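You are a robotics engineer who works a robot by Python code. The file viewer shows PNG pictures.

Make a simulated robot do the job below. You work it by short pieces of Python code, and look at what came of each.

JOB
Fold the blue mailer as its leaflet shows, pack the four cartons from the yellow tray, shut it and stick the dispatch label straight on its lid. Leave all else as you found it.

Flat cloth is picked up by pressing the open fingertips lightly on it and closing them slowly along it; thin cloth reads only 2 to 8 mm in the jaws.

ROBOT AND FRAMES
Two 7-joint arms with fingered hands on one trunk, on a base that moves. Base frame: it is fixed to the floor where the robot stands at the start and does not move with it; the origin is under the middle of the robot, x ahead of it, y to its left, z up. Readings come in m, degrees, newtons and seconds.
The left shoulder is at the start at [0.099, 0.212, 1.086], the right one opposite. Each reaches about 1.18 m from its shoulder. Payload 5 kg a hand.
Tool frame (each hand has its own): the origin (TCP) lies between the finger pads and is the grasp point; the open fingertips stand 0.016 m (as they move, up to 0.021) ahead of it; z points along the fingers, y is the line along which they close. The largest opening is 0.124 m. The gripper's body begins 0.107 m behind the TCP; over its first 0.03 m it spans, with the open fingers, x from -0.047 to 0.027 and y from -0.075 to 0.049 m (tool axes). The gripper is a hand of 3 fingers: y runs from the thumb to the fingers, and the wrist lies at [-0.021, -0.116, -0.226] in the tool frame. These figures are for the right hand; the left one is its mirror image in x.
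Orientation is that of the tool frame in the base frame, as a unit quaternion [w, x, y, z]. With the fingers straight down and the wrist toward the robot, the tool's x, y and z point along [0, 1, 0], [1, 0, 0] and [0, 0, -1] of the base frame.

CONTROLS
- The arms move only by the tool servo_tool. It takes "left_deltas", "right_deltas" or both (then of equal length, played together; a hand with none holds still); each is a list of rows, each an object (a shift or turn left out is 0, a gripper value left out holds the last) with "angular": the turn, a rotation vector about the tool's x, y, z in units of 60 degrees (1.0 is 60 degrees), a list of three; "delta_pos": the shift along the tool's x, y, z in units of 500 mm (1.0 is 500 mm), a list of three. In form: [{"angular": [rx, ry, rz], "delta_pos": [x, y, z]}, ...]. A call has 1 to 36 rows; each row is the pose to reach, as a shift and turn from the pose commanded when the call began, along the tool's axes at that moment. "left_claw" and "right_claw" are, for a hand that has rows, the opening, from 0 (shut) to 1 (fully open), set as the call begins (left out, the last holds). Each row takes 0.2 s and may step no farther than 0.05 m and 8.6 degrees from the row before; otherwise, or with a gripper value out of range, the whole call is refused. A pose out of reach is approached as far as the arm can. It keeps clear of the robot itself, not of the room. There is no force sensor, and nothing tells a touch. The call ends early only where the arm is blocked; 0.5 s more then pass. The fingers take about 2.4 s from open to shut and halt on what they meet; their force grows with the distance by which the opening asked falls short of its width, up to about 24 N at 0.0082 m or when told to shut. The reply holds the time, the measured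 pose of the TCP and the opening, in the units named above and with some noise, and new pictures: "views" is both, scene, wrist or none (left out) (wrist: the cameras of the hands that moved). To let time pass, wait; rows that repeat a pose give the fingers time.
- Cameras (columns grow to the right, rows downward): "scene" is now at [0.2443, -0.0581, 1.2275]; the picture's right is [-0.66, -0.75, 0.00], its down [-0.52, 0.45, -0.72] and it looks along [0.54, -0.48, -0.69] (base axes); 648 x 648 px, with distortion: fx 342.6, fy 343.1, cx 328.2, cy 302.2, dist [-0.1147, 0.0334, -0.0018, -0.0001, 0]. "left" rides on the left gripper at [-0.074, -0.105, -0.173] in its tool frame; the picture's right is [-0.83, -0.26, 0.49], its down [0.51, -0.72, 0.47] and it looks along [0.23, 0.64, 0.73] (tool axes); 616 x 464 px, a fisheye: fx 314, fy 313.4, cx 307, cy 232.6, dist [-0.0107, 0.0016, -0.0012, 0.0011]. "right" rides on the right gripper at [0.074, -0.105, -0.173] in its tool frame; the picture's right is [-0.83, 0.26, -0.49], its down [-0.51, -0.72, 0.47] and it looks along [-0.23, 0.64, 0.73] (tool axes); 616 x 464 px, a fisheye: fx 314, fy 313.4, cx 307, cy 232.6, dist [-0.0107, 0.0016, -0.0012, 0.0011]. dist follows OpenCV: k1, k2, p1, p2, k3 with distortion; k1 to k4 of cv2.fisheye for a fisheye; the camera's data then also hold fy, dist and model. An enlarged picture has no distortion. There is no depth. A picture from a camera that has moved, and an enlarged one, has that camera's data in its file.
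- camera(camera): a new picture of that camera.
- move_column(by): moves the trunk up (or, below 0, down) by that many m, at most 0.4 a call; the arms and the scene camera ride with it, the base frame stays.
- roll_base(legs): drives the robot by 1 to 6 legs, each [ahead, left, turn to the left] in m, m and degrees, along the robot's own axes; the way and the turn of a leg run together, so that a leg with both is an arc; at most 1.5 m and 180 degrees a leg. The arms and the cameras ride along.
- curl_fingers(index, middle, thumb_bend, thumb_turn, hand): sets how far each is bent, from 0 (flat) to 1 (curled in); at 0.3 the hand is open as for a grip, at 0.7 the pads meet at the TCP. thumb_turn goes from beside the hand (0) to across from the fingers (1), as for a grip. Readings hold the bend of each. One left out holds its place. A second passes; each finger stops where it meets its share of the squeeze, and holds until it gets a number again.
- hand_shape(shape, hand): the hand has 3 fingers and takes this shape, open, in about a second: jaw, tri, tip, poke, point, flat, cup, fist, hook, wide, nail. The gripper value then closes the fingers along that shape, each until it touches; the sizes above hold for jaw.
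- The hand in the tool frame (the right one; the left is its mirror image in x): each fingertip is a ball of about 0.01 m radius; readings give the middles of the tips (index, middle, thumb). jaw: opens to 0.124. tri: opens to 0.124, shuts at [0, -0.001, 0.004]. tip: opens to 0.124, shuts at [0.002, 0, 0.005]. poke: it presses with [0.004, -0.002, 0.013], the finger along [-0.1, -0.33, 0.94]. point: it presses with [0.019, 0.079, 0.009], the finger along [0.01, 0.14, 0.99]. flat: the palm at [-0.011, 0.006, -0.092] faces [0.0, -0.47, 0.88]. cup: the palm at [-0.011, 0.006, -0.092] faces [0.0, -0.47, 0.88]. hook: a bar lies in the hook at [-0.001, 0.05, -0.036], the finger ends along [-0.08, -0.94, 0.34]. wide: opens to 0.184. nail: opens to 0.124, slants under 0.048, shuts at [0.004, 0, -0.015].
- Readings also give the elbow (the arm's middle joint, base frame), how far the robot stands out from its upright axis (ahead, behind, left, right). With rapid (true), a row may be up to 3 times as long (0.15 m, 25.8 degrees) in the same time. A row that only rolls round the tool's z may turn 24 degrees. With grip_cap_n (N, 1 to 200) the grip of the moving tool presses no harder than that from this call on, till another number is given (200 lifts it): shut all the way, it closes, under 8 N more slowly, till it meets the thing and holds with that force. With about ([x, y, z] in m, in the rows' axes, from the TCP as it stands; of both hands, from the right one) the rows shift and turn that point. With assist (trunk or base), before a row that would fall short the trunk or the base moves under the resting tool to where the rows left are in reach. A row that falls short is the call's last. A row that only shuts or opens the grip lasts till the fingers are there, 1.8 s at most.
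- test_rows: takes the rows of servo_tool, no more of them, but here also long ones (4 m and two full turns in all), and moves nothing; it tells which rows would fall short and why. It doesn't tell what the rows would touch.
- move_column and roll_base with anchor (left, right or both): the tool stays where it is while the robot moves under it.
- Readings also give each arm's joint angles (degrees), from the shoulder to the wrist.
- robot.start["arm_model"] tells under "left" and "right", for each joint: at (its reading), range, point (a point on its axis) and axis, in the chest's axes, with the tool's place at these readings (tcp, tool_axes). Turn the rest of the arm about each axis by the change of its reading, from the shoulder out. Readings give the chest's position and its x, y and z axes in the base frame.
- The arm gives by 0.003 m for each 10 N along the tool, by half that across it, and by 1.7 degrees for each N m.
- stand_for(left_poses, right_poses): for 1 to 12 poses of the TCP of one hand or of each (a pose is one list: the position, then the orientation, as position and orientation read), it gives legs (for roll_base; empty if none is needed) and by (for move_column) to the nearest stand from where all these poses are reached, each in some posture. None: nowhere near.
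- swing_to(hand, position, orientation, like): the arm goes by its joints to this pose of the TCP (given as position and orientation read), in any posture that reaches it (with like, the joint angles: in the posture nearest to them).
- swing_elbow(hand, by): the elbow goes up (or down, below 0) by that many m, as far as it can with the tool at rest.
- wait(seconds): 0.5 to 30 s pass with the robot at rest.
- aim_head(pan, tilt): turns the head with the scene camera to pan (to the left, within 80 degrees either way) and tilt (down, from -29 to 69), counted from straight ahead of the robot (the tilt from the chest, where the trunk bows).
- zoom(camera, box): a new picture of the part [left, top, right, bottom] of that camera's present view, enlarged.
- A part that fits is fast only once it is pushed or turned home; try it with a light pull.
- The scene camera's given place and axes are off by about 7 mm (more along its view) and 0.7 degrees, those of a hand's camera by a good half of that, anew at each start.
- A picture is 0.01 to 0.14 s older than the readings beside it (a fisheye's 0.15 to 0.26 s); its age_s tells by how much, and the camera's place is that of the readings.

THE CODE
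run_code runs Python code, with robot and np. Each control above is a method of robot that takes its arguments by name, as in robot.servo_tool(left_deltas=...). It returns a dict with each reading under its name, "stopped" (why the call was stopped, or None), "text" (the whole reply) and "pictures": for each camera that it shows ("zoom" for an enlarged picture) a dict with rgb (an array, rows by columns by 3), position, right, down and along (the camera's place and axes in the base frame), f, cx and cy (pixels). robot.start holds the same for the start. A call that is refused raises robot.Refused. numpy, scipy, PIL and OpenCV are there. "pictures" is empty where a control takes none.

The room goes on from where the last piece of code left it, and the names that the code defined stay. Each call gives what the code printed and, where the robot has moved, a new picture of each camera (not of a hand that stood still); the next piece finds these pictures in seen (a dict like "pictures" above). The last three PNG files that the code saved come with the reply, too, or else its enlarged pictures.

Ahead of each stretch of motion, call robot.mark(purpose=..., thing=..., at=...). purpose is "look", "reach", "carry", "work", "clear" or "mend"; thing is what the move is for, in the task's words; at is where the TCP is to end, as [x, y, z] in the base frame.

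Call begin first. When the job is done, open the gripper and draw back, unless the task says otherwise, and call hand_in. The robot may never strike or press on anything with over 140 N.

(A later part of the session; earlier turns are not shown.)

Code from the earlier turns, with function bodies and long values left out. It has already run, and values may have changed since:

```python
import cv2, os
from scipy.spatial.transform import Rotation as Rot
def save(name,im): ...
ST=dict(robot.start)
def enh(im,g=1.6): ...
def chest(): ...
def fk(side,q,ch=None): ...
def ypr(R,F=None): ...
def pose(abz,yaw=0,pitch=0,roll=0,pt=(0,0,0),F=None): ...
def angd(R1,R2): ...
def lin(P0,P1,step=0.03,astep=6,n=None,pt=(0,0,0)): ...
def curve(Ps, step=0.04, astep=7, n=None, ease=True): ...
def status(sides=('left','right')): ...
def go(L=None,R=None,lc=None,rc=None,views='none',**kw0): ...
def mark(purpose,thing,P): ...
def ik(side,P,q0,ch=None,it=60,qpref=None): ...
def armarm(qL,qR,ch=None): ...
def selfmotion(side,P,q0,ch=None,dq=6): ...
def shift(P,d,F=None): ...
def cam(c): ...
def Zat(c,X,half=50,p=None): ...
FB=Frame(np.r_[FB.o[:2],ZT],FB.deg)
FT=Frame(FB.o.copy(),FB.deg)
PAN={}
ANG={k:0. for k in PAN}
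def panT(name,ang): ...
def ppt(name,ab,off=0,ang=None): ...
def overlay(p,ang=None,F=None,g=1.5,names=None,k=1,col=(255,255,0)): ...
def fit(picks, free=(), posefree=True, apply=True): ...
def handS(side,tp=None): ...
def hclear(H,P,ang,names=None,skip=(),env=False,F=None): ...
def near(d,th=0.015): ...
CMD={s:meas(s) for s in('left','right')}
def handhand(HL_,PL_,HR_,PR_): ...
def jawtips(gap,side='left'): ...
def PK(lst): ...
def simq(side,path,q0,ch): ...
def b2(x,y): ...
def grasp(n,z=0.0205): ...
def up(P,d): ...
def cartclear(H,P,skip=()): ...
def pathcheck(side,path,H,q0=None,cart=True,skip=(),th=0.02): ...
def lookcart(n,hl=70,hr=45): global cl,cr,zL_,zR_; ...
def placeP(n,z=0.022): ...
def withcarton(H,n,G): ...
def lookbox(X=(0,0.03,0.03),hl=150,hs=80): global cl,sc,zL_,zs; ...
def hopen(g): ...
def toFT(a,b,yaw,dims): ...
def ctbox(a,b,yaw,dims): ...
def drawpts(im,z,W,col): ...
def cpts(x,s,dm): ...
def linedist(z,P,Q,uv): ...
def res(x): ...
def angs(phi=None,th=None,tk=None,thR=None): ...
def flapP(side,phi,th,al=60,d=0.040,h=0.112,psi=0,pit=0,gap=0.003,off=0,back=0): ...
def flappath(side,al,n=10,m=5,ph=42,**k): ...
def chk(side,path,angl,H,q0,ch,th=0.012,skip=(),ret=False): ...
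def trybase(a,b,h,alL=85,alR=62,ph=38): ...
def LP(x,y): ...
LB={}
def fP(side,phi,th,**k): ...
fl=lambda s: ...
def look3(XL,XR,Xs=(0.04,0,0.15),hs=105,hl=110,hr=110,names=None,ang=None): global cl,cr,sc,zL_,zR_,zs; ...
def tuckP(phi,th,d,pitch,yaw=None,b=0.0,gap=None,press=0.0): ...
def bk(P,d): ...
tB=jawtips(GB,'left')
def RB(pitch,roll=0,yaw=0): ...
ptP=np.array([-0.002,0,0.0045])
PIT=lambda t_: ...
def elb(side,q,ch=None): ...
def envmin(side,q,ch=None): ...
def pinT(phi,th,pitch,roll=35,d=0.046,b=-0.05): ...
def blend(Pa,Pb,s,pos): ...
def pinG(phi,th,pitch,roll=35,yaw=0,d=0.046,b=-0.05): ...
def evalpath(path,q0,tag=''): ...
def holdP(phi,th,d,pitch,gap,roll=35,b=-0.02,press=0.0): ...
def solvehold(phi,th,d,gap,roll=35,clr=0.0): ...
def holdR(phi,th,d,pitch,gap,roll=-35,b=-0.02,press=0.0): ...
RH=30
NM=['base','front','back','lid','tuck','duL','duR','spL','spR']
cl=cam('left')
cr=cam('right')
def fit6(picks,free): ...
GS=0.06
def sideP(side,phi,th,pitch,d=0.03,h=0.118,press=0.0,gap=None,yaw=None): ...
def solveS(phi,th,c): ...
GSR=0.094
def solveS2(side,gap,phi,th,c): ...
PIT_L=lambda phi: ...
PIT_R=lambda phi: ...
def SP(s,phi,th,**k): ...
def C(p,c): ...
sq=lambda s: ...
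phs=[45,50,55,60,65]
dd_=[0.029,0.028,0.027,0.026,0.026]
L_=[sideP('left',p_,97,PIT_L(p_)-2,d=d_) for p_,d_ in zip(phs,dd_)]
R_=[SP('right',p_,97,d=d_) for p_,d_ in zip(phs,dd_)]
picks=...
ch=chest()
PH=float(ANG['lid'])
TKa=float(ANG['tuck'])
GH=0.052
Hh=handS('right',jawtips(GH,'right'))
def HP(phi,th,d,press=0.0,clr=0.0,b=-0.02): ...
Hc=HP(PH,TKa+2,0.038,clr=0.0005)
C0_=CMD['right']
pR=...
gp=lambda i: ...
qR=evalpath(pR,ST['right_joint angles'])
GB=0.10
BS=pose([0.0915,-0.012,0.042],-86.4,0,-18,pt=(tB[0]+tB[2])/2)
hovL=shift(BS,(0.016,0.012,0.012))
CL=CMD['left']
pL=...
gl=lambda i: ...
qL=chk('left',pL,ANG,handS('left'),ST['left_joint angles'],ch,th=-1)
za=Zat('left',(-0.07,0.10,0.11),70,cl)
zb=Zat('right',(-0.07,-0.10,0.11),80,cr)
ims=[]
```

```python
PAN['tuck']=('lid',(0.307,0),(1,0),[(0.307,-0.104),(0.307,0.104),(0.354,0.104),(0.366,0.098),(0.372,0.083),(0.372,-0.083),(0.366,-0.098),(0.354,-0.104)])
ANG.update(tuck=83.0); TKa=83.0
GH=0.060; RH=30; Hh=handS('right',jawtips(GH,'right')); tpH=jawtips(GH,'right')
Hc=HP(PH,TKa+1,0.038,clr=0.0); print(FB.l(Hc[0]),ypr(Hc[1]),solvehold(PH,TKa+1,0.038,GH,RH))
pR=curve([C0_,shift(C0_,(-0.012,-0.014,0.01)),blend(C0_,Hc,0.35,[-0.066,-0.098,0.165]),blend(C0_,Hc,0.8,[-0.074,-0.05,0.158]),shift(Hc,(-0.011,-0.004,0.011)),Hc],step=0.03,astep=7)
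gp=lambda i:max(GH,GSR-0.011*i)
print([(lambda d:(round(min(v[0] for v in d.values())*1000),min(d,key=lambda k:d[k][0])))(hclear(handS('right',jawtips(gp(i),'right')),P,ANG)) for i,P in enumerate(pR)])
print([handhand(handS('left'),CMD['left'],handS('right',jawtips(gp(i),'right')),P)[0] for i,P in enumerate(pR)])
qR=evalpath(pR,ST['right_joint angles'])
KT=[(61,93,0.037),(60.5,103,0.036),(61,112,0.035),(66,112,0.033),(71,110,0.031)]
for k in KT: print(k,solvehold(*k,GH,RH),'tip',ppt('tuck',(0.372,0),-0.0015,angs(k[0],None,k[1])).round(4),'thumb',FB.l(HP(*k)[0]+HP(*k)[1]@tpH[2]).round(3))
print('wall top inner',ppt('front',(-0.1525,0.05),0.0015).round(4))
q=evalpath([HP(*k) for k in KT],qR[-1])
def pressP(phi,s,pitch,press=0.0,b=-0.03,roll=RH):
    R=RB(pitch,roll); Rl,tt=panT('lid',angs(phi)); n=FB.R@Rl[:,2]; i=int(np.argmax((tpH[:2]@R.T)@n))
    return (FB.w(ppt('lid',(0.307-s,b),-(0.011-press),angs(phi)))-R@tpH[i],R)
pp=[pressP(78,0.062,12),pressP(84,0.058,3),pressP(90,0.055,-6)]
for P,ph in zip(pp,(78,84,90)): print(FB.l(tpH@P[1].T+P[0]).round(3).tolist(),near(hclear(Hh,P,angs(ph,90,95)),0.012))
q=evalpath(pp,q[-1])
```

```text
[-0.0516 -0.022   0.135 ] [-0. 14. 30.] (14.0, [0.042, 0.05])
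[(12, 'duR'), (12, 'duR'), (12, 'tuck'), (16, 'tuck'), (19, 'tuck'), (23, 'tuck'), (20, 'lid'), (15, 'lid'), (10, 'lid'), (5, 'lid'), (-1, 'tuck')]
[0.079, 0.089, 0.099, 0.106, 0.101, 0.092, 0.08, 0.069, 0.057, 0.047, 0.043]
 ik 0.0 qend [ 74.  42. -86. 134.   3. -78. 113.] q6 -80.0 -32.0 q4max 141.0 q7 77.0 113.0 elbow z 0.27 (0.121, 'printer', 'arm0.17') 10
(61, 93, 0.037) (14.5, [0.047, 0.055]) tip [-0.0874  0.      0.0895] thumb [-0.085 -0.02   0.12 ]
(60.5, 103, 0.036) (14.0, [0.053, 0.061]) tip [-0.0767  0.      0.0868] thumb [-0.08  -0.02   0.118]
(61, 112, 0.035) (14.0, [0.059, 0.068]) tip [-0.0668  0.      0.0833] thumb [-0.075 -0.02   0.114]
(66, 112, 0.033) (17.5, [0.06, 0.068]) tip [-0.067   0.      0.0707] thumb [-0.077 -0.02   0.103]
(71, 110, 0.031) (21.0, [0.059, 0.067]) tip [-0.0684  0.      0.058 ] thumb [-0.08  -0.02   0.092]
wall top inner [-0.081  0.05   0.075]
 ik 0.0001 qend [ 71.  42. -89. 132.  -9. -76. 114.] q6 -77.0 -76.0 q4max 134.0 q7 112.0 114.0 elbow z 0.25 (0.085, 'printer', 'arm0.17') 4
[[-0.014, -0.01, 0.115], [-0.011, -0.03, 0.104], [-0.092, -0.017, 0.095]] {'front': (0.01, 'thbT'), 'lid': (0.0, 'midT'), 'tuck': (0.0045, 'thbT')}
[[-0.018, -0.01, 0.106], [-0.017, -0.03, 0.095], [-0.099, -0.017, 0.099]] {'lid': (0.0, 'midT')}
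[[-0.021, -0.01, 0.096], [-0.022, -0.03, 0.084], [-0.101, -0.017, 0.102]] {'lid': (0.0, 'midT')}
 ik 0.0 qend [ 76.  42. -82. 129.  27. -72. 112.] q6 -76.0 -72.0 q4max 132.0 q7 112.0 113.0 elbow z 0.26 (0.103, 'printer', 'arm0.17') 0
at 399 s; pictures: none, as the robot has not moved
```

```python
mark('reach','tuck flap of the blue mailer',Hc)
r=go(R=pR,rc=GH/0.184); status(('right',))
print(envmin('right',ST['right_joint angles']))
mark('reach','back wall of the blue mailer',BS)
r=go(L=pL,lc=GB/0.124); status()
look3((0.07,0.0,0.06),(-0.07,0.0,0.10),Xs=(-0.02,0,0.09),names=NM,hs=85,hl=170,hr=150)
```

```text
right tcp [-0.051  -0.0213  0.1364] ypr [ 0.  13.9 30.2] err mm [0.6 0.7 1.4] deg 0.3 gap 0.0586 wide [0.51, 0.5, 0.52, 1.0]
    tips [[0.009, 0.0393, 0.005], [-0.015, 0.0397, 0.0047], [0.0007, -0.0417, 0.0034]] -> [[-0.0129, -0.011, 0.146], [-0.0097, -0.0319, 0.1346], [-0.0909, -0.019, 0.1239]]
    q [74.9, 42.3, -86.4, 134.5, 3.7, -77.8, 113.2] elbow [-0.15 -0.59  0.28]
(0.124, 'printer', 'arm0.17')
left tcp [ 0.0984 -0.0117  0.0447] ypr [-86.4  -0.2 -17.7] err mm [ 1.7  0.7 -0.3] deg 0.4 gap 0.0977 jaw [0.38, 0.38, 0.39, 0.99]
    tips [[-0.0082, 0.0592, 0.0048], [0.0166, 0.0596, 0.0045], [0.0006, -0.0606, 0.0034]] -> [[0.0929, -0.0713, 0.0424], [0.1166, -0.0702, 0.0351], [0.0941, 0.0488, 0.0415]]
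    q [90.3, 24.4, -88.6, 64.5, -60.2, 73.7, 119.4] elbow [-0.21  0.29  0.35]
right tcp [-0.0509 -0.0215  0.1368] ypr [ 0.1 13.8 30.1] err mm [0.7 0.5 1.8] deg 0.2 gap 0.0594 wide [0.51, 0.51, 0.51, 1.0]
    tips [[0.009, 0.0393, 0.005], [-0.0154, 0.0392, 0.004], [0.0007, -0.0417, 0.0034]] -> [[-0.0128, -0.0111, 0.1464], [-0.0101, -0.0327, 0.1353], [-0.0908, -0.0192, 0.1243]]
    q [74.8, 42.2, -86.4, 134.4, 3.6, -77.8, 113.1] elbow [-0.15 -0.59  0.28]
at 405 s; pictures: scene, right, left, a.png
```

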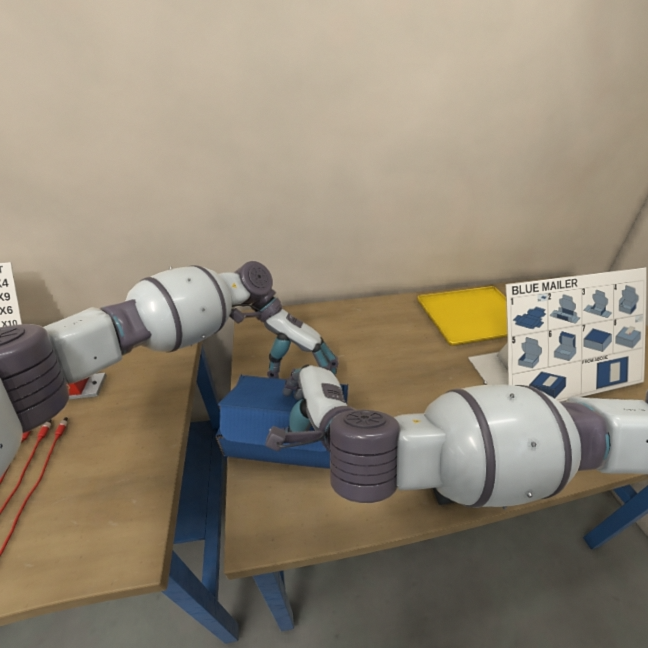

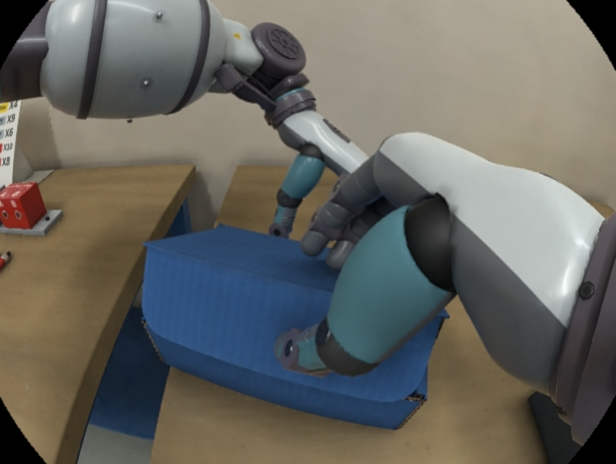

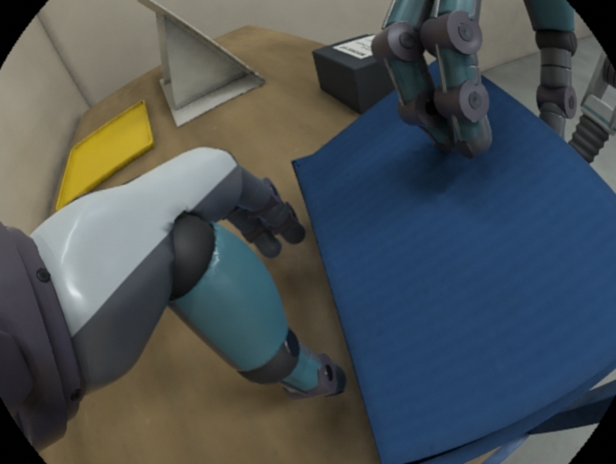

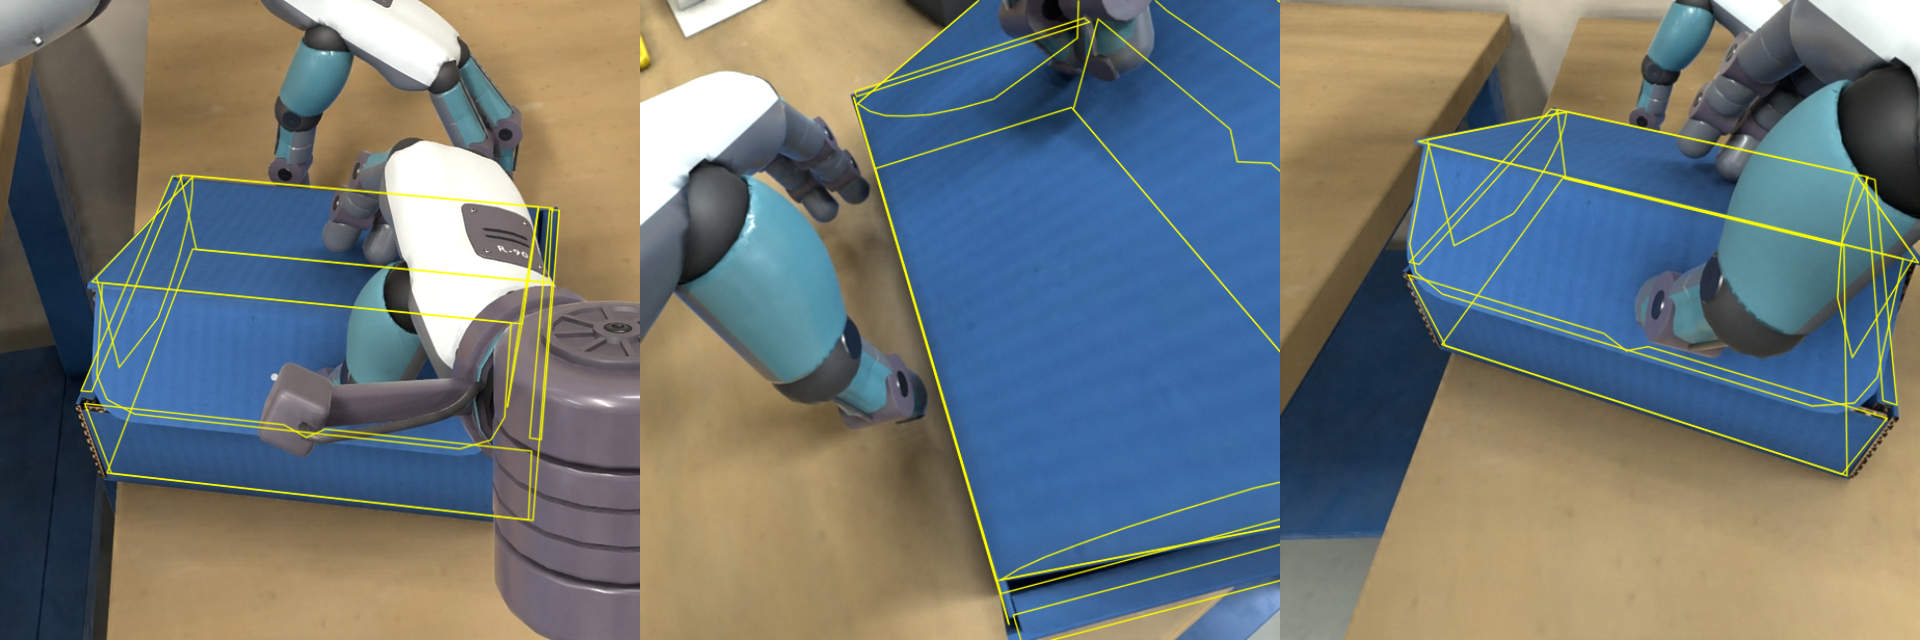

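```python
BS2=shift(BS,(-0.0035,0,0))
pT_=[HP(61,90,0.038),HP(60.5,98,0.037),HP(60.5,106,0.036),HP(60.5,114,0.035)]
mark('work','tuck flap of the blue mailer',pT_[-1])
r=go(L=[BS2],R=pT_+[pT_[-1]]); status()
look3((0.0,0.10,0.09),(-0.07,0.0,0.09),Xs=(-0.05,0.03,0.09),names=['front','lid','tuck'],hs=65,hl=200,hr=150,ang=angs(60.5,None,110))
```

```text
left tcp [ 0.096  -0.012   0.0463] ypr [-86.4  -0.2 -17.7] err mm [2.7 0.4 1.3] deg 0.4 gap 0.0977 jaw [0.38, 0.38, 0.39, 0.99]
    tips [[-0.0082, 0.0592, 0.0048], [0.0166, 0.0596, 0.0045], [0.0006, -0.0606, 0.0034]] -> [[0.0905, -0.0716, 0.044], [0.1142, -0.0705, 0.0367], [0.0916, 0.0485, 0.0431]]
    q [90.3, 24.6, -88.6, 65.2, -60.3, 73.4, 119.7] elbow [-0.21  0.3   0.35]
right tcp [-0.0346 -0.0202  0.129 ] ypr [ 0.3 13.4 30. ] err mm [-0.6  1.8  1. ] deg 0.3 gap 0.0598 wide [0.51, 0.51, 0.51, 1.0]
    tips [[0.009, 0.0393, 0.005], [-0.016, 0.0385, 0.0054], [0.0007, -0.0417, 0.0034]] -> [[0.0035, -0.0097, 0.1383], [0.0058, -0.0312, 0.1256], [-0.0746, -0.0181, 0.1168]]
    q [75.5, 42.5, -86.4, 132.2, 4.8, -75.1, 112.9] elbow [-0.15 -0.59  0.28]
at 407 s; pictures: scene, right, left, a.png
```

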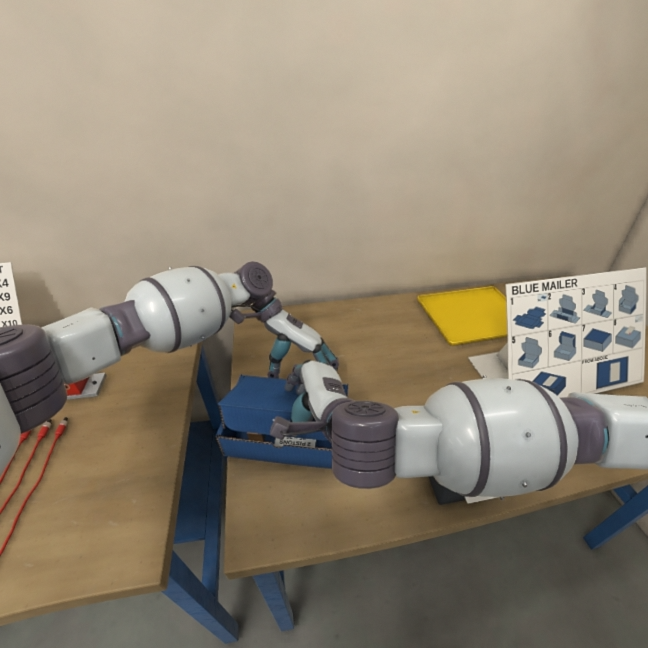

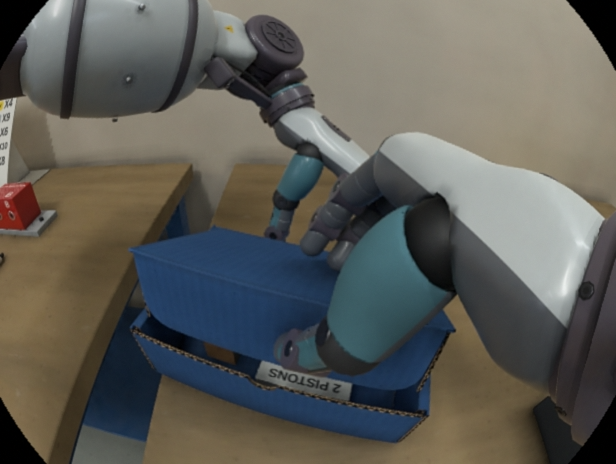

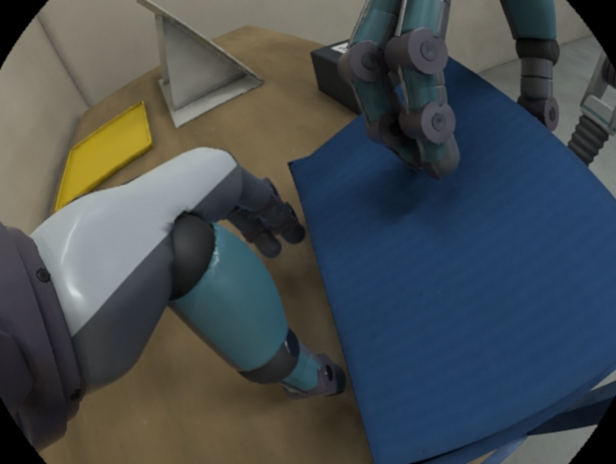

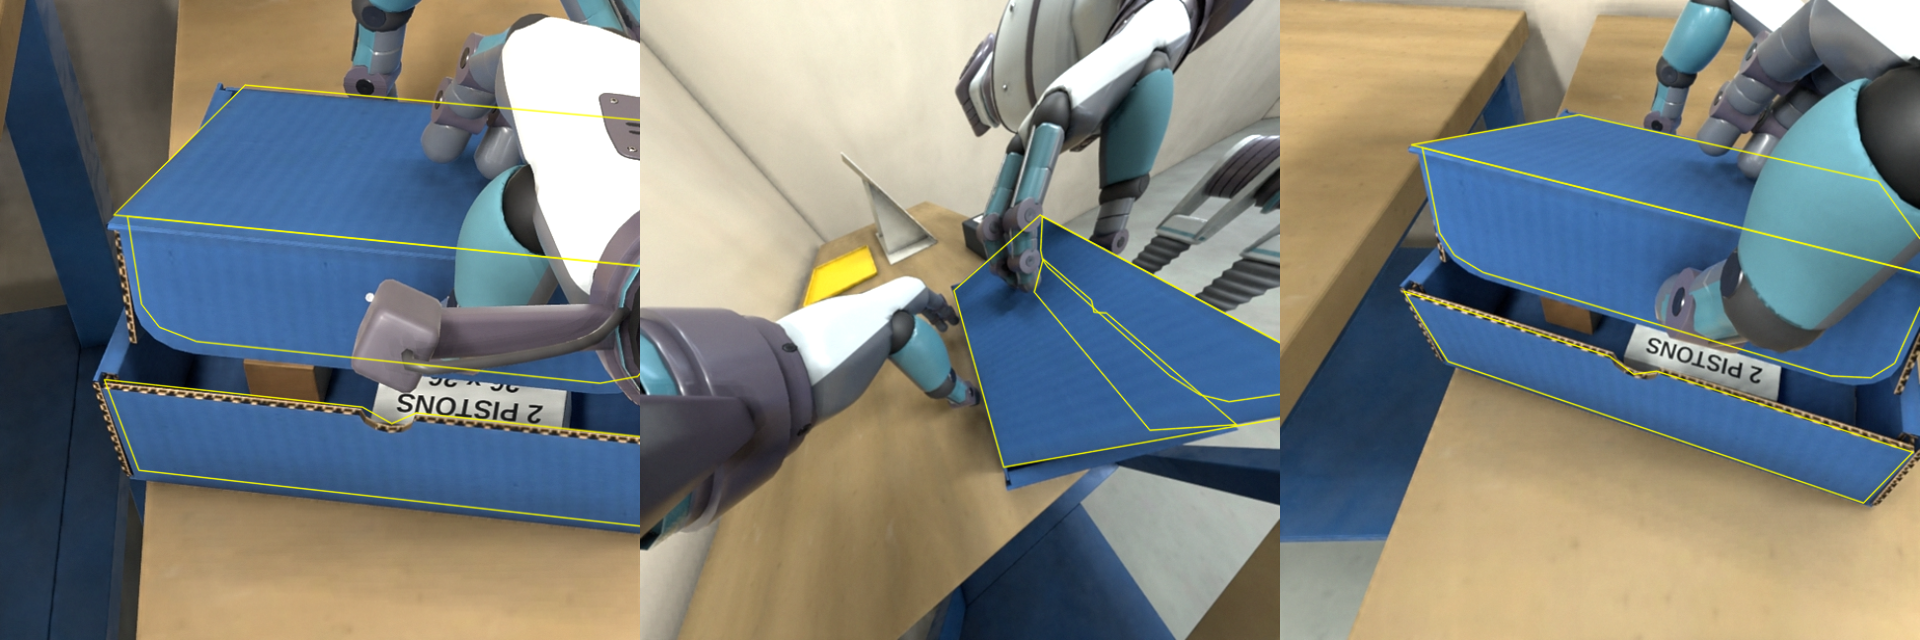

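```python
pD=[HP(63.5,113,0.034),HP(66.5,112,0.033),HP(70.5,110,0.031),pressP(74,0.066,16),pressP(78,0.063,10),pressP(82,0.060,4),pressP(86,0.058,-2)]
print([round(angd(a[1],b[1]),1) for a,b in zip([CMD['right']]+pD[:-1],pD)])
mark('work','lid of the blue mailer',pressP(90,0.055,-6))
r=go(R=pD+[pD[-1]]); status(); print(envmin('right',ST['right_joint angles']))
look3((0.0,0.10,0.07),(-0.07,0.02,0.07),Xs=(-0.03,0.02,0.07),names=['front','lid','spL','spR'],hs=75,hl=200,hr=160,ang=angs(85,None,95))
```

```text
[np.float64(2.0), np.float64(2.5), np.float64(2.5), np.float64(4.5), np.float64(6.0), np.float64(6.0), np.float64(6.0)]
left tcp [ 0.096  -0.0116  0.046 ] ypr [-86.4  -0.2 -17.7] err mm [2.8 0.8 1. ] deg 0.4 gap 0.0977 jaw [0.38, 0.38, 0.39, 0.99]
    tips [[-0.0082, 0.0592, 0.0048], [0.0166, 0.0596, 0.0045], [0.0006, -0.0606, 0.0034]] -> [[0.0905, -0.0713, 0.0437], [0.1142, -0.0702, 0.0364], [0.0917, 0.0488, 0.0428]]
    q [90.3, 24.7, -88.6, 65.3, -60.3, 73.4, 119.7] elbow [-0.21  0.3   0.35]
right tcp [-0.0573 -0.0168  0.1052] ypr [-0.  -2.  30.1] err mm [0.2 2.3 0.4] deg 0.2 gap 0.0582 wide [0.51, 0.52, 0.5, 1.0]
    tips [[0.009, 0.0393, 0.005], [-0.015, 0.0367, 0.0047], [-0.0003, -0.0419, 0.0033]] -> [[-0.018, -0.0066, 0.104], [-0.021, -0.0275, 0.0923], [-0.0993, -0.0154, 0.1036]]
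    q [76.2, 42.3, -84.0, 130.2, 22.2, -73.0, 112.9] elbow [-0.15 -0.59  0.29]
(0.13, 'printer', 'arm0.17')
at 409 s; pictures: scene, right, a.png
```

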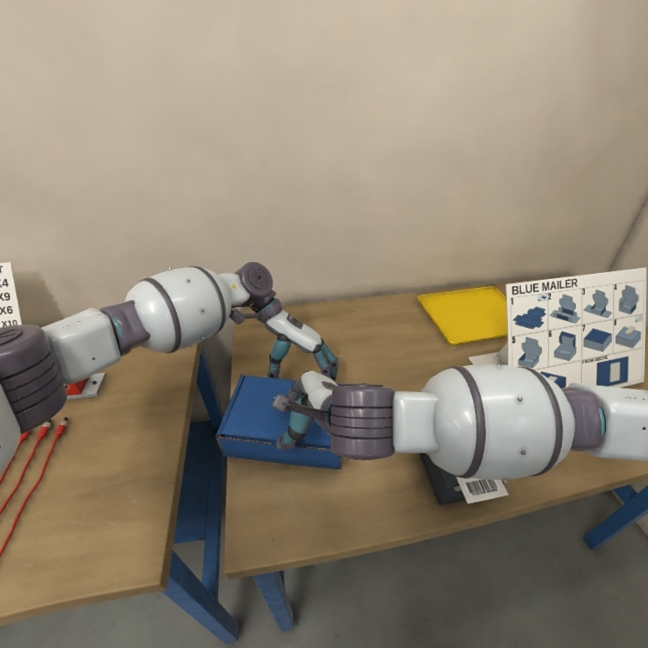

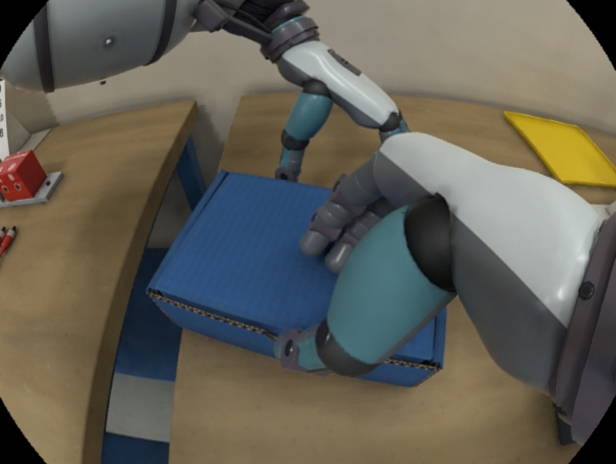

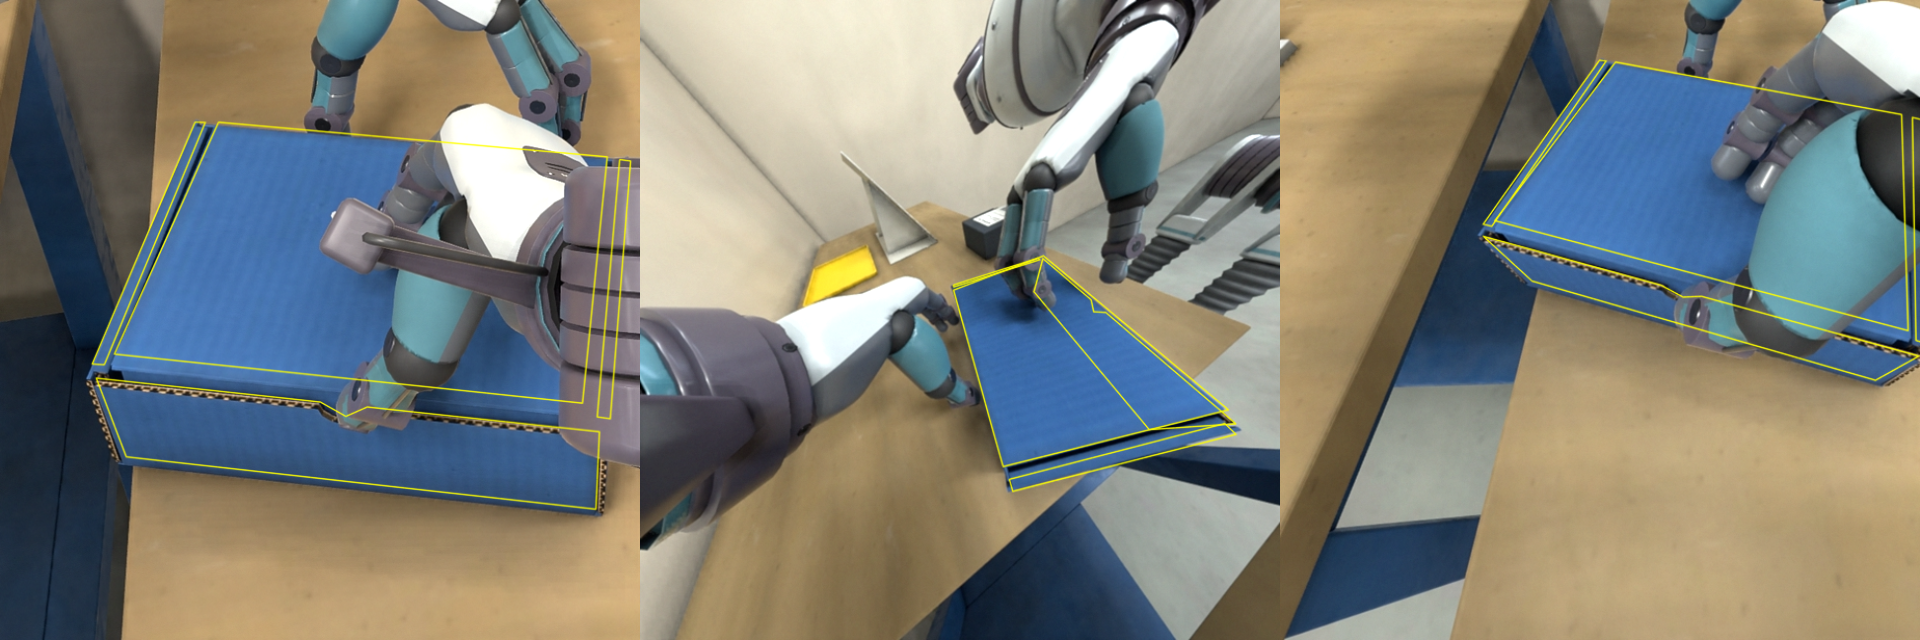

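```python
Pp=pressP(91,0.056,-5,press=0.003)
r=go(R=[pressP(89,0.057,-4),Pp,Pp,Pp]); status(('right',))
cr=cam('right'); sc=cam('scene'); cl=cam('left')
za=Zat('scene',(-0.07,0.09,0.07),25,sc); zb=Zat('left',(-0.04,0.11,0.075),60,cl); zc=Zat('right',(-0.07,0.09,0.07),50,cr)
save('b.png',np.hstack([cv2.resize(enh(z['rgb'],1.7),(600,600)) for z in(za,zb,zc)]))
Pu=shift(Pp,(-0.005,-0.01,0.045))
mark('clear','lid of the blue mailer',Pu)
r=go(R=lin(Pp,Pu,n=2)); status(('right',))
cr=cam('right'); sc=cam('scene'); cl=cam('left')
za=Zat('scene',(-0.07,0.09,0.07),25,sc); zb=Zat('left',(-0.04,0.11,0.075),60,cl); zc=Zat('right',(-0.07,0.09,0.07),50,cr)
save('c.png',np.hstack([cv2.resize(enh(z['rgb'],1.7),(600,600)) for z in(za,zb,zc)]))
```

```text
right tcp [-0.0587 -0.0172  0.0993] ypr [ 0.1 -4.5 30. ] err mm [0.9 2.  3.9] deg 0.5 gap 0.0597 wide [0.51, 0.51, 0.5, 1.0]
    tips [[0.009, 0.0393, 0.005], [-0.0149, 0.0401, 0.0032], [-0.0003, -0.0419, 0.0033]] -> [[-0.0195, -0.0068, 0.0964], [-0.0195, -0.0284, 0.086], [-0.1007, -0.0159, 0.0996]]
    q [75.9, 42.4, -83.5, 129.3, 25.1, -72.0, 112.3] elbow [-0.15 -0.59  0.29]
right tcp [-0.0648 -0.0283  0.1421] ypr [ 0.  -5.  30.2] err mm [-0.2  0.8  1.7] deg 0.2 gap 0.059 wide [0.51, 0.51, 0.5, 1.0]
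    tips [[0.009, 0.0393, 0.005], [-0.0154, 0.0401, 0.0047], [-0.0003, -0.0419, 0.0033]] -> [[-0.0256, -0.018, 0.1389], [-0.0259, -0.0393, 0.1268], [-0.1068, -0.0269, 0.1428]]
    q [79.0, 43.8, -81.3, 132.8, 30.1, -75.1, 112.1] elbow [-0.14 -0.6   0.31]
at 411 s; pictures: scene, right, b.png, c.png
```

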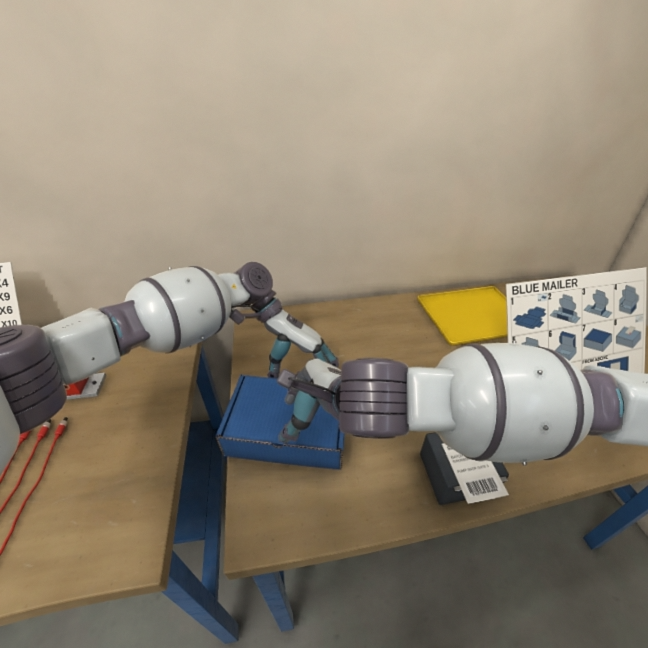

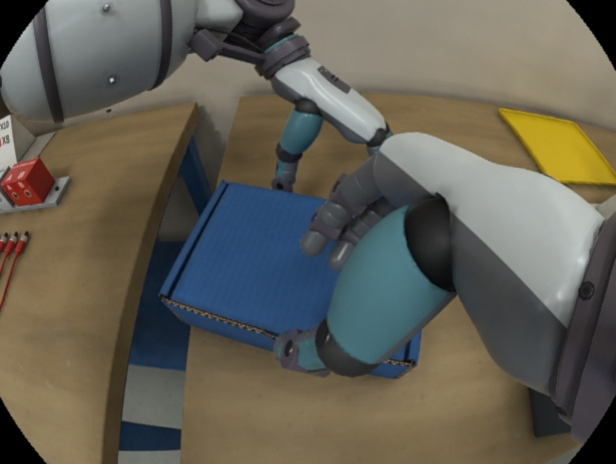

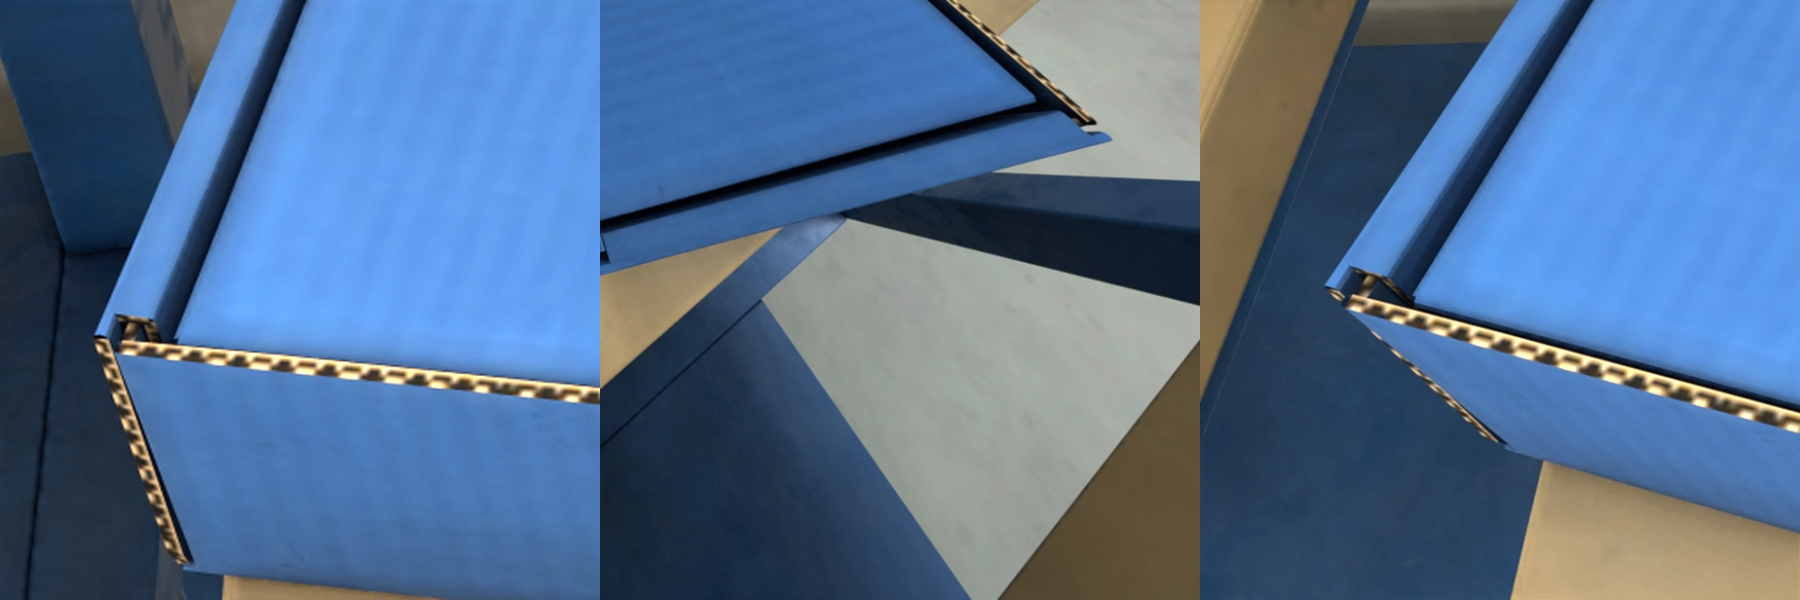

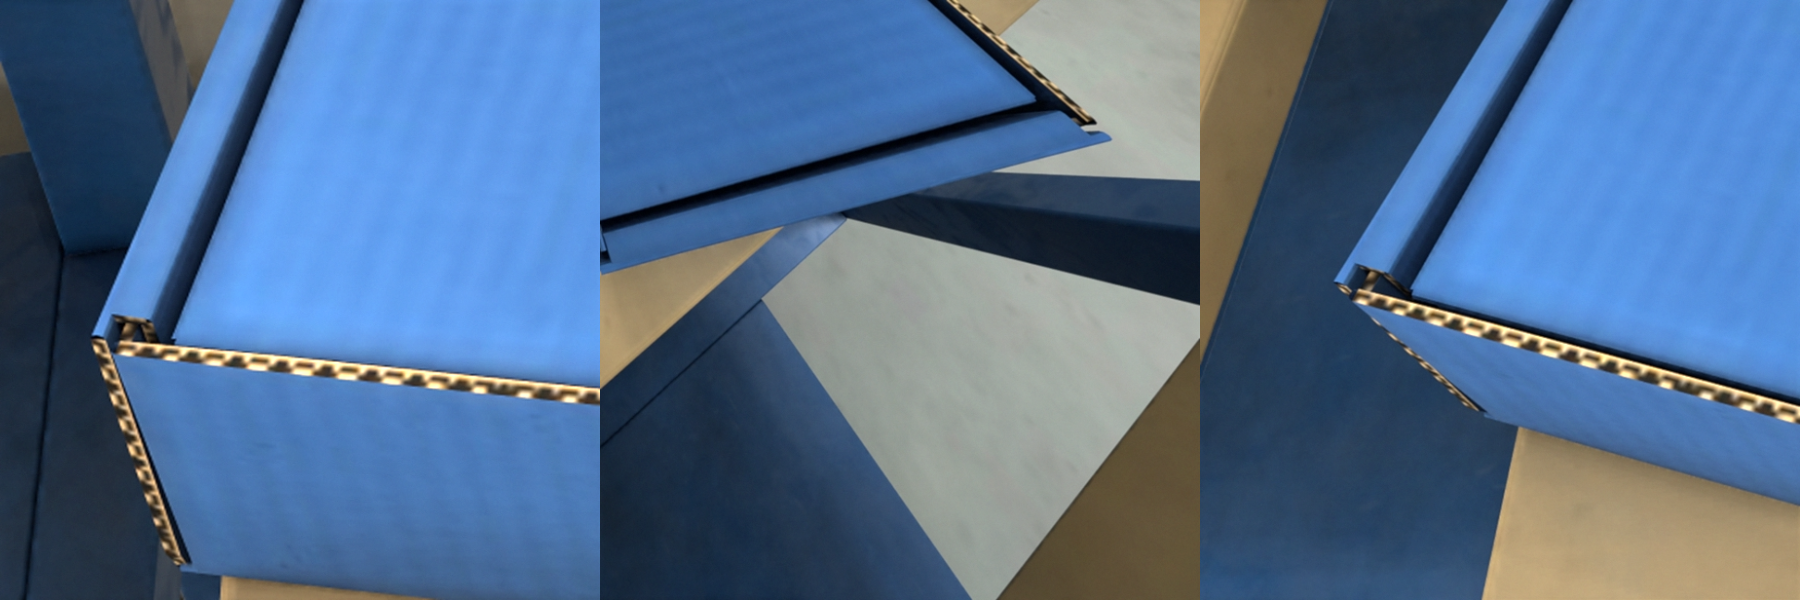

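```python
ANG.update(lid=89.8,tuck=90.0,duL=88.0,duR=88.0)
Lc=np.mean([LB[k] for k in('BL','BR','FL','FR')],axis=0); ex=(LB['BL']+LB['BR']-LB['FL']-LB['FR'])/2; lyaw=np.degrees(np.arctan2(*(ex@FT.R)[[1,0]])); print(FT.l(Lc),lyaw,FT.l((LB['FL']+LB['FR'])/2))
print(ST['robot stands out'] if 'robot stands out' in ST else [k for k in ST.keys()])
fm=FT.l((LB['FL']+LB['FR'])/2)
def labP(F,front,yaw,tilt,up=False,depth=0.010,skew=0):
    # front: middle of label's front edge; label runs along yaw, nose-down by tilt
    Rl=F.R@Rot.from_euler('ZY',[yaw,tilt],degrees=True).as_matrix()
    z=Rl[:,0]; y=Rl[:,2]*(-1 if up else 1); R=np.c_[np.cross(y,z),y,z]@Rot.from_euler('y',skew,degrees=True).as_matrix()
    return (F.w(front)+Rl[:,0]*depth-R@ptP,R)
ch=chest()
for upd_ in(False,True):
    Gp=labP(FT,fm,lyaw,0,upd_); Pl=labP(FB,[-0.05,-0.02,0.116],0,20,upd_)
    for nm,P in(('pick',Gp),('place',Pl)):
        print('upside' if upd_ else 'natural',nm,'wrist',FT.l(P[0]+P[1]@np.array([-0.021,-0.116,-0.226])).round(2))
        seen_=[]
        for q0 in([60,40,-70,120,-60,-80,110],[20,20,-20,120,-20,-10,60],[90,45,-110,130,-10,-60,-90],[0,30,0,110,60,60,-30],[0,30,-20,110,-100,60,0]):
            q,er=ik('right',P,q0,ch,it=200)
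            if er<1e-3 and not any(np.abs(q-x).max()<25 for x in seen_):
                for x in selfmotion('right',P,q,ch,dq=25):
                    seen_.append(x); print('    ',x.round(0),FT.l(fk('right',x,ch)[2][3]).round(2),envmin('right',x))
```

```text
[-0.2637 -0.1693  0.0748] -2.040478444130269 [-0.3208 -0.1672  0.0748]
['stopped', 'text', 't', 'left_position', 'left_orientation', 'left_finger_gap', 'left_shape', 'left_bend', 'left_fingertips', 'left_joint angles', 'left_elbow', 'right_position', 'right_orientation', 'right_finger_gap', 'right_shape', 'right_bend', 'right_fingertips', 'right_joint angles', 'right_elbow', 'trunk travel left (down, up)', 'robot x, y, heading', 'stands out', 'chest position', 'chest axes', 'head pan, tilt', 'pictures', 'arm_model', "left joints allow a turn about the tool's z of", "right joints allow a turn about the tool's z of", 'right hand out of reach, approached as far as the arm can', 'taken']
natural pick wrist [-0.54 -0.18 -0.04]
     [ -24.   22.   -1.  116. -156.  -54.  172.] [-0.95 -0.2   0.12] (0.051, 'printer', 'back')
     [ -22.   34.  -10.  116. -143.  -61.  159.] [-0.93 -0.29  0.15] (0.051, 'printer', 'back')
     [ -18.   45.  -21.  116. -131.  -69.  149.] [-0.88 -0.36  0.18] (0.051, 'printer', 'back')
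     [ -10.   55.  -35.  116. -123.  -79.  141.] [-0.82 -0.42  0.21] (0.051, 'printer', 'back')
     [   2.   62.  -52.  116. -117.  -87.  137.] [-0.76 -0.45  0.23] (0.051, 'printer', 'back')
     [  16.   65.  -70.  116. -112.  -95.  133.] [-0.71 -0.47  0.25] (0.051, 'printer', 'back')
     [  31.   67.  -88.  116. -109. -101.  131.] [-0.66 -0.48  0.26] (0.051, 'printer', 'back')
     [  46.   66. -106.  116. -106. -107.  129.] [-0.61 -0.48  0.28] (0.052, 'printer', 'back')
     [  61.   63. -124.  116. -102. -115.  127.] [-0.56 -0.48  0.29] (0.052, 'printer', 'back')
     [-11. -21.  33. 116. -38.  61.  49.] [-0.85  0.12  0.07] (0.051, 'printer', 'back')
     [-17. -11.  23. 116. -25.  55.  37.] [-0.9   0.05  0.07] (0.051, 'printer', 'back')
     [-21.  -1.  15. 116. -10.  51.  23.] [-0.94 -0.03  0.08] (0.051, 'printer', 'back')
     [-23.  10.   8. 116.   6.  51.   9.] [-0.96 -0.11  0.1 ] (0.051, 'printer', 'back')
     [-24.  20.   0. 116.  21.  53.  -6.] [-0.96 -0.19  0.12] (0.051, 'printer', 'back')
     [-23.  32.  -8. 116.  35.  59. -19.] [-0.93 -0.27  0.14] (0.051, 'printer', 'back')
     [-19.  43. -19. 116.  47.  68. -30.] [-0.89 -0.35  0.17] (0.051, 'printer', 'back')
     [-12.  54. -32. 116.  56.  77. -38.] [-0.83 -0.41  0.2 ] (0.051, 'printer', 'back')
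     [ -0.  61. -49. 116.  63.  86. -43.] [-0.77 -0.45  0.23] (0.051, 'printer', 'back')
     [ 13.  65. -67. 116.  67.  93. -46.] [-0.72 -0.47  0.25] (0.051, 'printer', 'back')
     [ 29.  66. -85. 116.  71. 100. -49.] [-0.67 -0.48  0.26] (0.052, 'printer', 'back')
     [  44.   66. -103.  116.   74.  106.  -51.] [-0.62 -0.48  0.27] (0.052, 'printer', 'back')
     [  58.   63. -121.  116.   77.  113.  -53.] [-0.57 -0.48  0.29] (0.052, 'printer', 'back')
natural place wrist [-0.37  0.2   0.08]
     [  -6.  -19.  -23.  114. -140.  -24.  109.] [-0.8   0.13  0.05] (0.024, 'table', 'arm0.00')
     [  -2.  -11.  -28.  114. -124.  -31.   96.] [-0.79  0.07  0.03] (0.024, 'table', 'arm0.00')
     [   4.   -2.  -36.  114. -109.  -42.   87.] [-0.75 -0.    0.01] (0.024, 'table', 'arm0.00')
     [ 12.   8. -46. 114. -98. -55.  83.] [-0.69 -0.09  0.  ] (0.024, 'table', 'arm0.00')
     [ 23.  16. -58. 114. -90. -70.  82.] [-0.62 -0.16  0.02] (0.024, 'table', 'arm0.00')
     [ 35.  22. -71. 114. -82. -83.  83.] [-0.54 -0.21  0.05] (0.024, 'table', 'arm0.00')
     [ 48.  24. -85. 114. -74. -96.  86.] [-0.46 -0.24  0.09] (0.021, 'table', 'arm0.17')
     [  62.   24. -100.  114.  -66. -109.   90.] [-0.38 -0.24  0.15] (-0.017, 'printer', 'arm0.44')
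     [ -7. -22. -21. 114.  30.  22. -62.] [-0.81  0.16  0.07] (0.024, 'table', 'arm0.00')
     [ -4. -16. -25. 114.  48.  27. -77.] [-0.8   0.11  0.04] (0.024, 'table', 'arm0.00')
     [  0.  -7. -31. 114.  63.  35. -88.] [-0.77  0.04  0.02] (0.024, 'table', 'arm0.00')
     [  7.   3. -40. 114.  76.  48. -95.] [-0.73 -0.04  0.  ] (0.024, 'table', 'arm0.00')
     [ 17.  12. -51. 114.  86.  62. -98.] [-0.66 -0.12  0.  ] (0.024, 'table', 'arm0.00')
     [ 28.  19. -64. 114.  94.  76. -98.] [-0.58 -0.19  0.03] (0.024, 'table', 'arm0.00')
     [ 41.  23. -77. 114. 101.  89. -96.] [-0.5  -0.23  0.07] (0.024, 'table', 'arm0.00')
     [ 54.  24. -92. 114. 109. 102. -93.] [-0.42 -0.24  0.12] (0.002, 'printer', 'arm0.44')
     [  67.   23. -106.  114.  118.  114.  -87.] [-0.35 -0.24  0.18] (0.002, 'printer', 'arm0.44')
upside pick wrist [-0.54 -0.14  0.19]
upside place wrist [-0.28  0.21  0.3 ]
     [  70.   21.  -80.  123.   24. -111.  -85.] [-0.32 -0.22  0.21] (0.039, 'printer', 'arm0.44')
     [  84.   21.  -92.  123.   34. -104.  -73.] [-0.27 -0.23  0.29] (0.098, 'table', 'back')
     [  97.   20. -105.  123.   42.  -96.  -62.] [-0.24 -0.22  0.39] (0.098, 'table', 'back')
     [ 110.   15. -118.  123.   49.  -85.  -52.] [-0.21 -0.19  0.49] (0.098, 'table', 'back')
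     [ 122.    7. -129.  123.   55.  -73.  -42.] [-0.21 -0.13  0.58] (0.098, 'table', 'back')
     [ 133.   -4. -139.  122.   58.  -59.  -33.] [-0.23 -0.04  0.66] (0.098, 'table', 'back')
     [ 16. -22. -30. 123. 141.  99.  19.] [-0.63  0.14  0.04] (0.098, 'table', 'back')
     [ 24. -10. -37. 122. 151. 108.  32.] [-0.58  0.04  0.02] (0.098, 'table', 'back')
     [  64.   19.  -73.  122. -161.  113.   88.] [-0.34 -0.21  0.17] (-0.002, 'printer', 'arm0.44')
     [  77.   21.  -85.  122. -151.  108.  101.] [-0.29 -0.23  0.25] (0.079, 'printer', 'arm0.44')
     [  90.   21.  -98.  122. -142.  100.  112.] [-0.25 -0.23  0.34] (0.098, 'table', 'back')
     [ 103.   18. -111.  122. -134.   91.  123.] [-0.22 -0.21  0.43] (0.098, 'table', 'back')
     [ 116.   11. -123.  122. -128.   80.  133.] [-0.21 -0.16  0.53] (0.098, 'table', 'back')
     [ 128.    2. -134.  122. -123.   67.  142.] [-0.22 -0.09  0.62] (0.098, 'table', 'back')
     [ 138.   -9. -143.  122. -121.   53.  152.] [-0.25  0.01  0.69] (0.098, 'table', 'back')
at 411 s; pictures: none, as the robot has not moved
```

```python
print(ST['trunk travel left (down, up)'],ST['stands out'])
q00=ST['right_joint angles']
def show(path,q0,tag,ch_=None):
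    c=ch_ or ch; q,w=simq('right',path,q0,c); e=[envmin('right',x,c) for x in q]; i=int(np.argmin([x[0] for x in e]))
    print(tag,len(path),'ik',round(w,4),'qend',q[-1].round(0),'q6',q[:,5].min().round(0),q[:,5].max().round(0),'q4max',q[:,3].max().round(0),'dq',np.abs(np.diff(q,axis=0)).max().round(0),'elbow',FT.l(fk('right',q[-1],c)[2][3]).round(2),e[i],i); return q
for sk in(0,20,35):
    Gp=labP(FT,fm,lyaw,12,False,skew=sk); print('skew',sk,ypr(Gp[1],FT).round(0),FT.l(Gp[0]+Gp[1]@np.array([-0.021,-0.116,-0.226])).round(2))
    pre=bk(Gp,0.04); mid=(FT.w([-0.29,-0.03,0.17]),lin(CMD['right'],Gp,n=10)[4][1])
    q=show(curve([CMD['right'],mid,pre,Gp]),q00,'  appr')
    Pl=labP(FB,[-0.05,-0.02,0.12],0,24,False,skew=sk)
    q=show(curve([Gp,shift(Gp,(-0.01,0,0.07),FT),shift(Pl,(-0.03,-0.03,0.04)),Pl]),q[-1],'  carry')
```

```text
[-0.514, 0.049] [0.883, 0.26, 0.461, 0.598]
skew 0 [-2. 78.  0.] [-0.56 -0.18  0.01]
  appr 16 ik 0.0829 qend [  76.   63. -142.  123.  -91. -113.  127.] q6 -115.0 -77.0 q4max 144.0 dq 24.0 elbow [-0.53 -0.48  0.33] (0.051, 'printer', 'back') 15
  carry 15 ik 0.0002 qend [  66.   24. -102.  117.  -59. -112.   91.] q6 -115.0 -108.0 q4max 138.0 dq 8.0 elbow [-0.36 -0.24  0.17] (-0.004, 'printer', 'arm0.44') 14
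skew 20 [-2. 78. 20.] [-0.54 -0.26  0.  ]
  appr 15 ik 0.0675 qend [  80.   70. -144.  118. -103.  -99.  148.] q6 -100.0 -66.0 q4max 144.0 dq 26.0 elbow [-0.57 -0.5   0.37] (0.046, 'printer', 'back') 14
  carry 15 ik 0.0 qend [  77.   30. -116.  121.  -57. -103.  113.] q6 -105.0 -90.0 q4max 137.0 dq 7.0 elbow [-0.33 -0.3   0.25] (0.016, 'printer', 'arm0.21') 14
skew 35 [-2. 78. 35.] [-0.51 -0.31 -0.  ]
  appr 16 ik 0.0538 qend [  84.   72. -145.  113. -112.  -94.  164.] q6 -95.0 -57.0 q4max 144.0 dq 25.0 elbow [-0.57 -0.51  0.39] (0.034, 'printer', 'back') 15
  carry 15 ik 0.0 qend [  81.   35. -121.  121.  -63.  -91.  128.] q6 -92.0 -83.0 q4max 133.0 dq 7.0 elbow [-0.34 -0.34  0.28] (-0.001, 'printer', 'arm0.17') 14
at 411 s; pictures: none, as the robot has not moved
```

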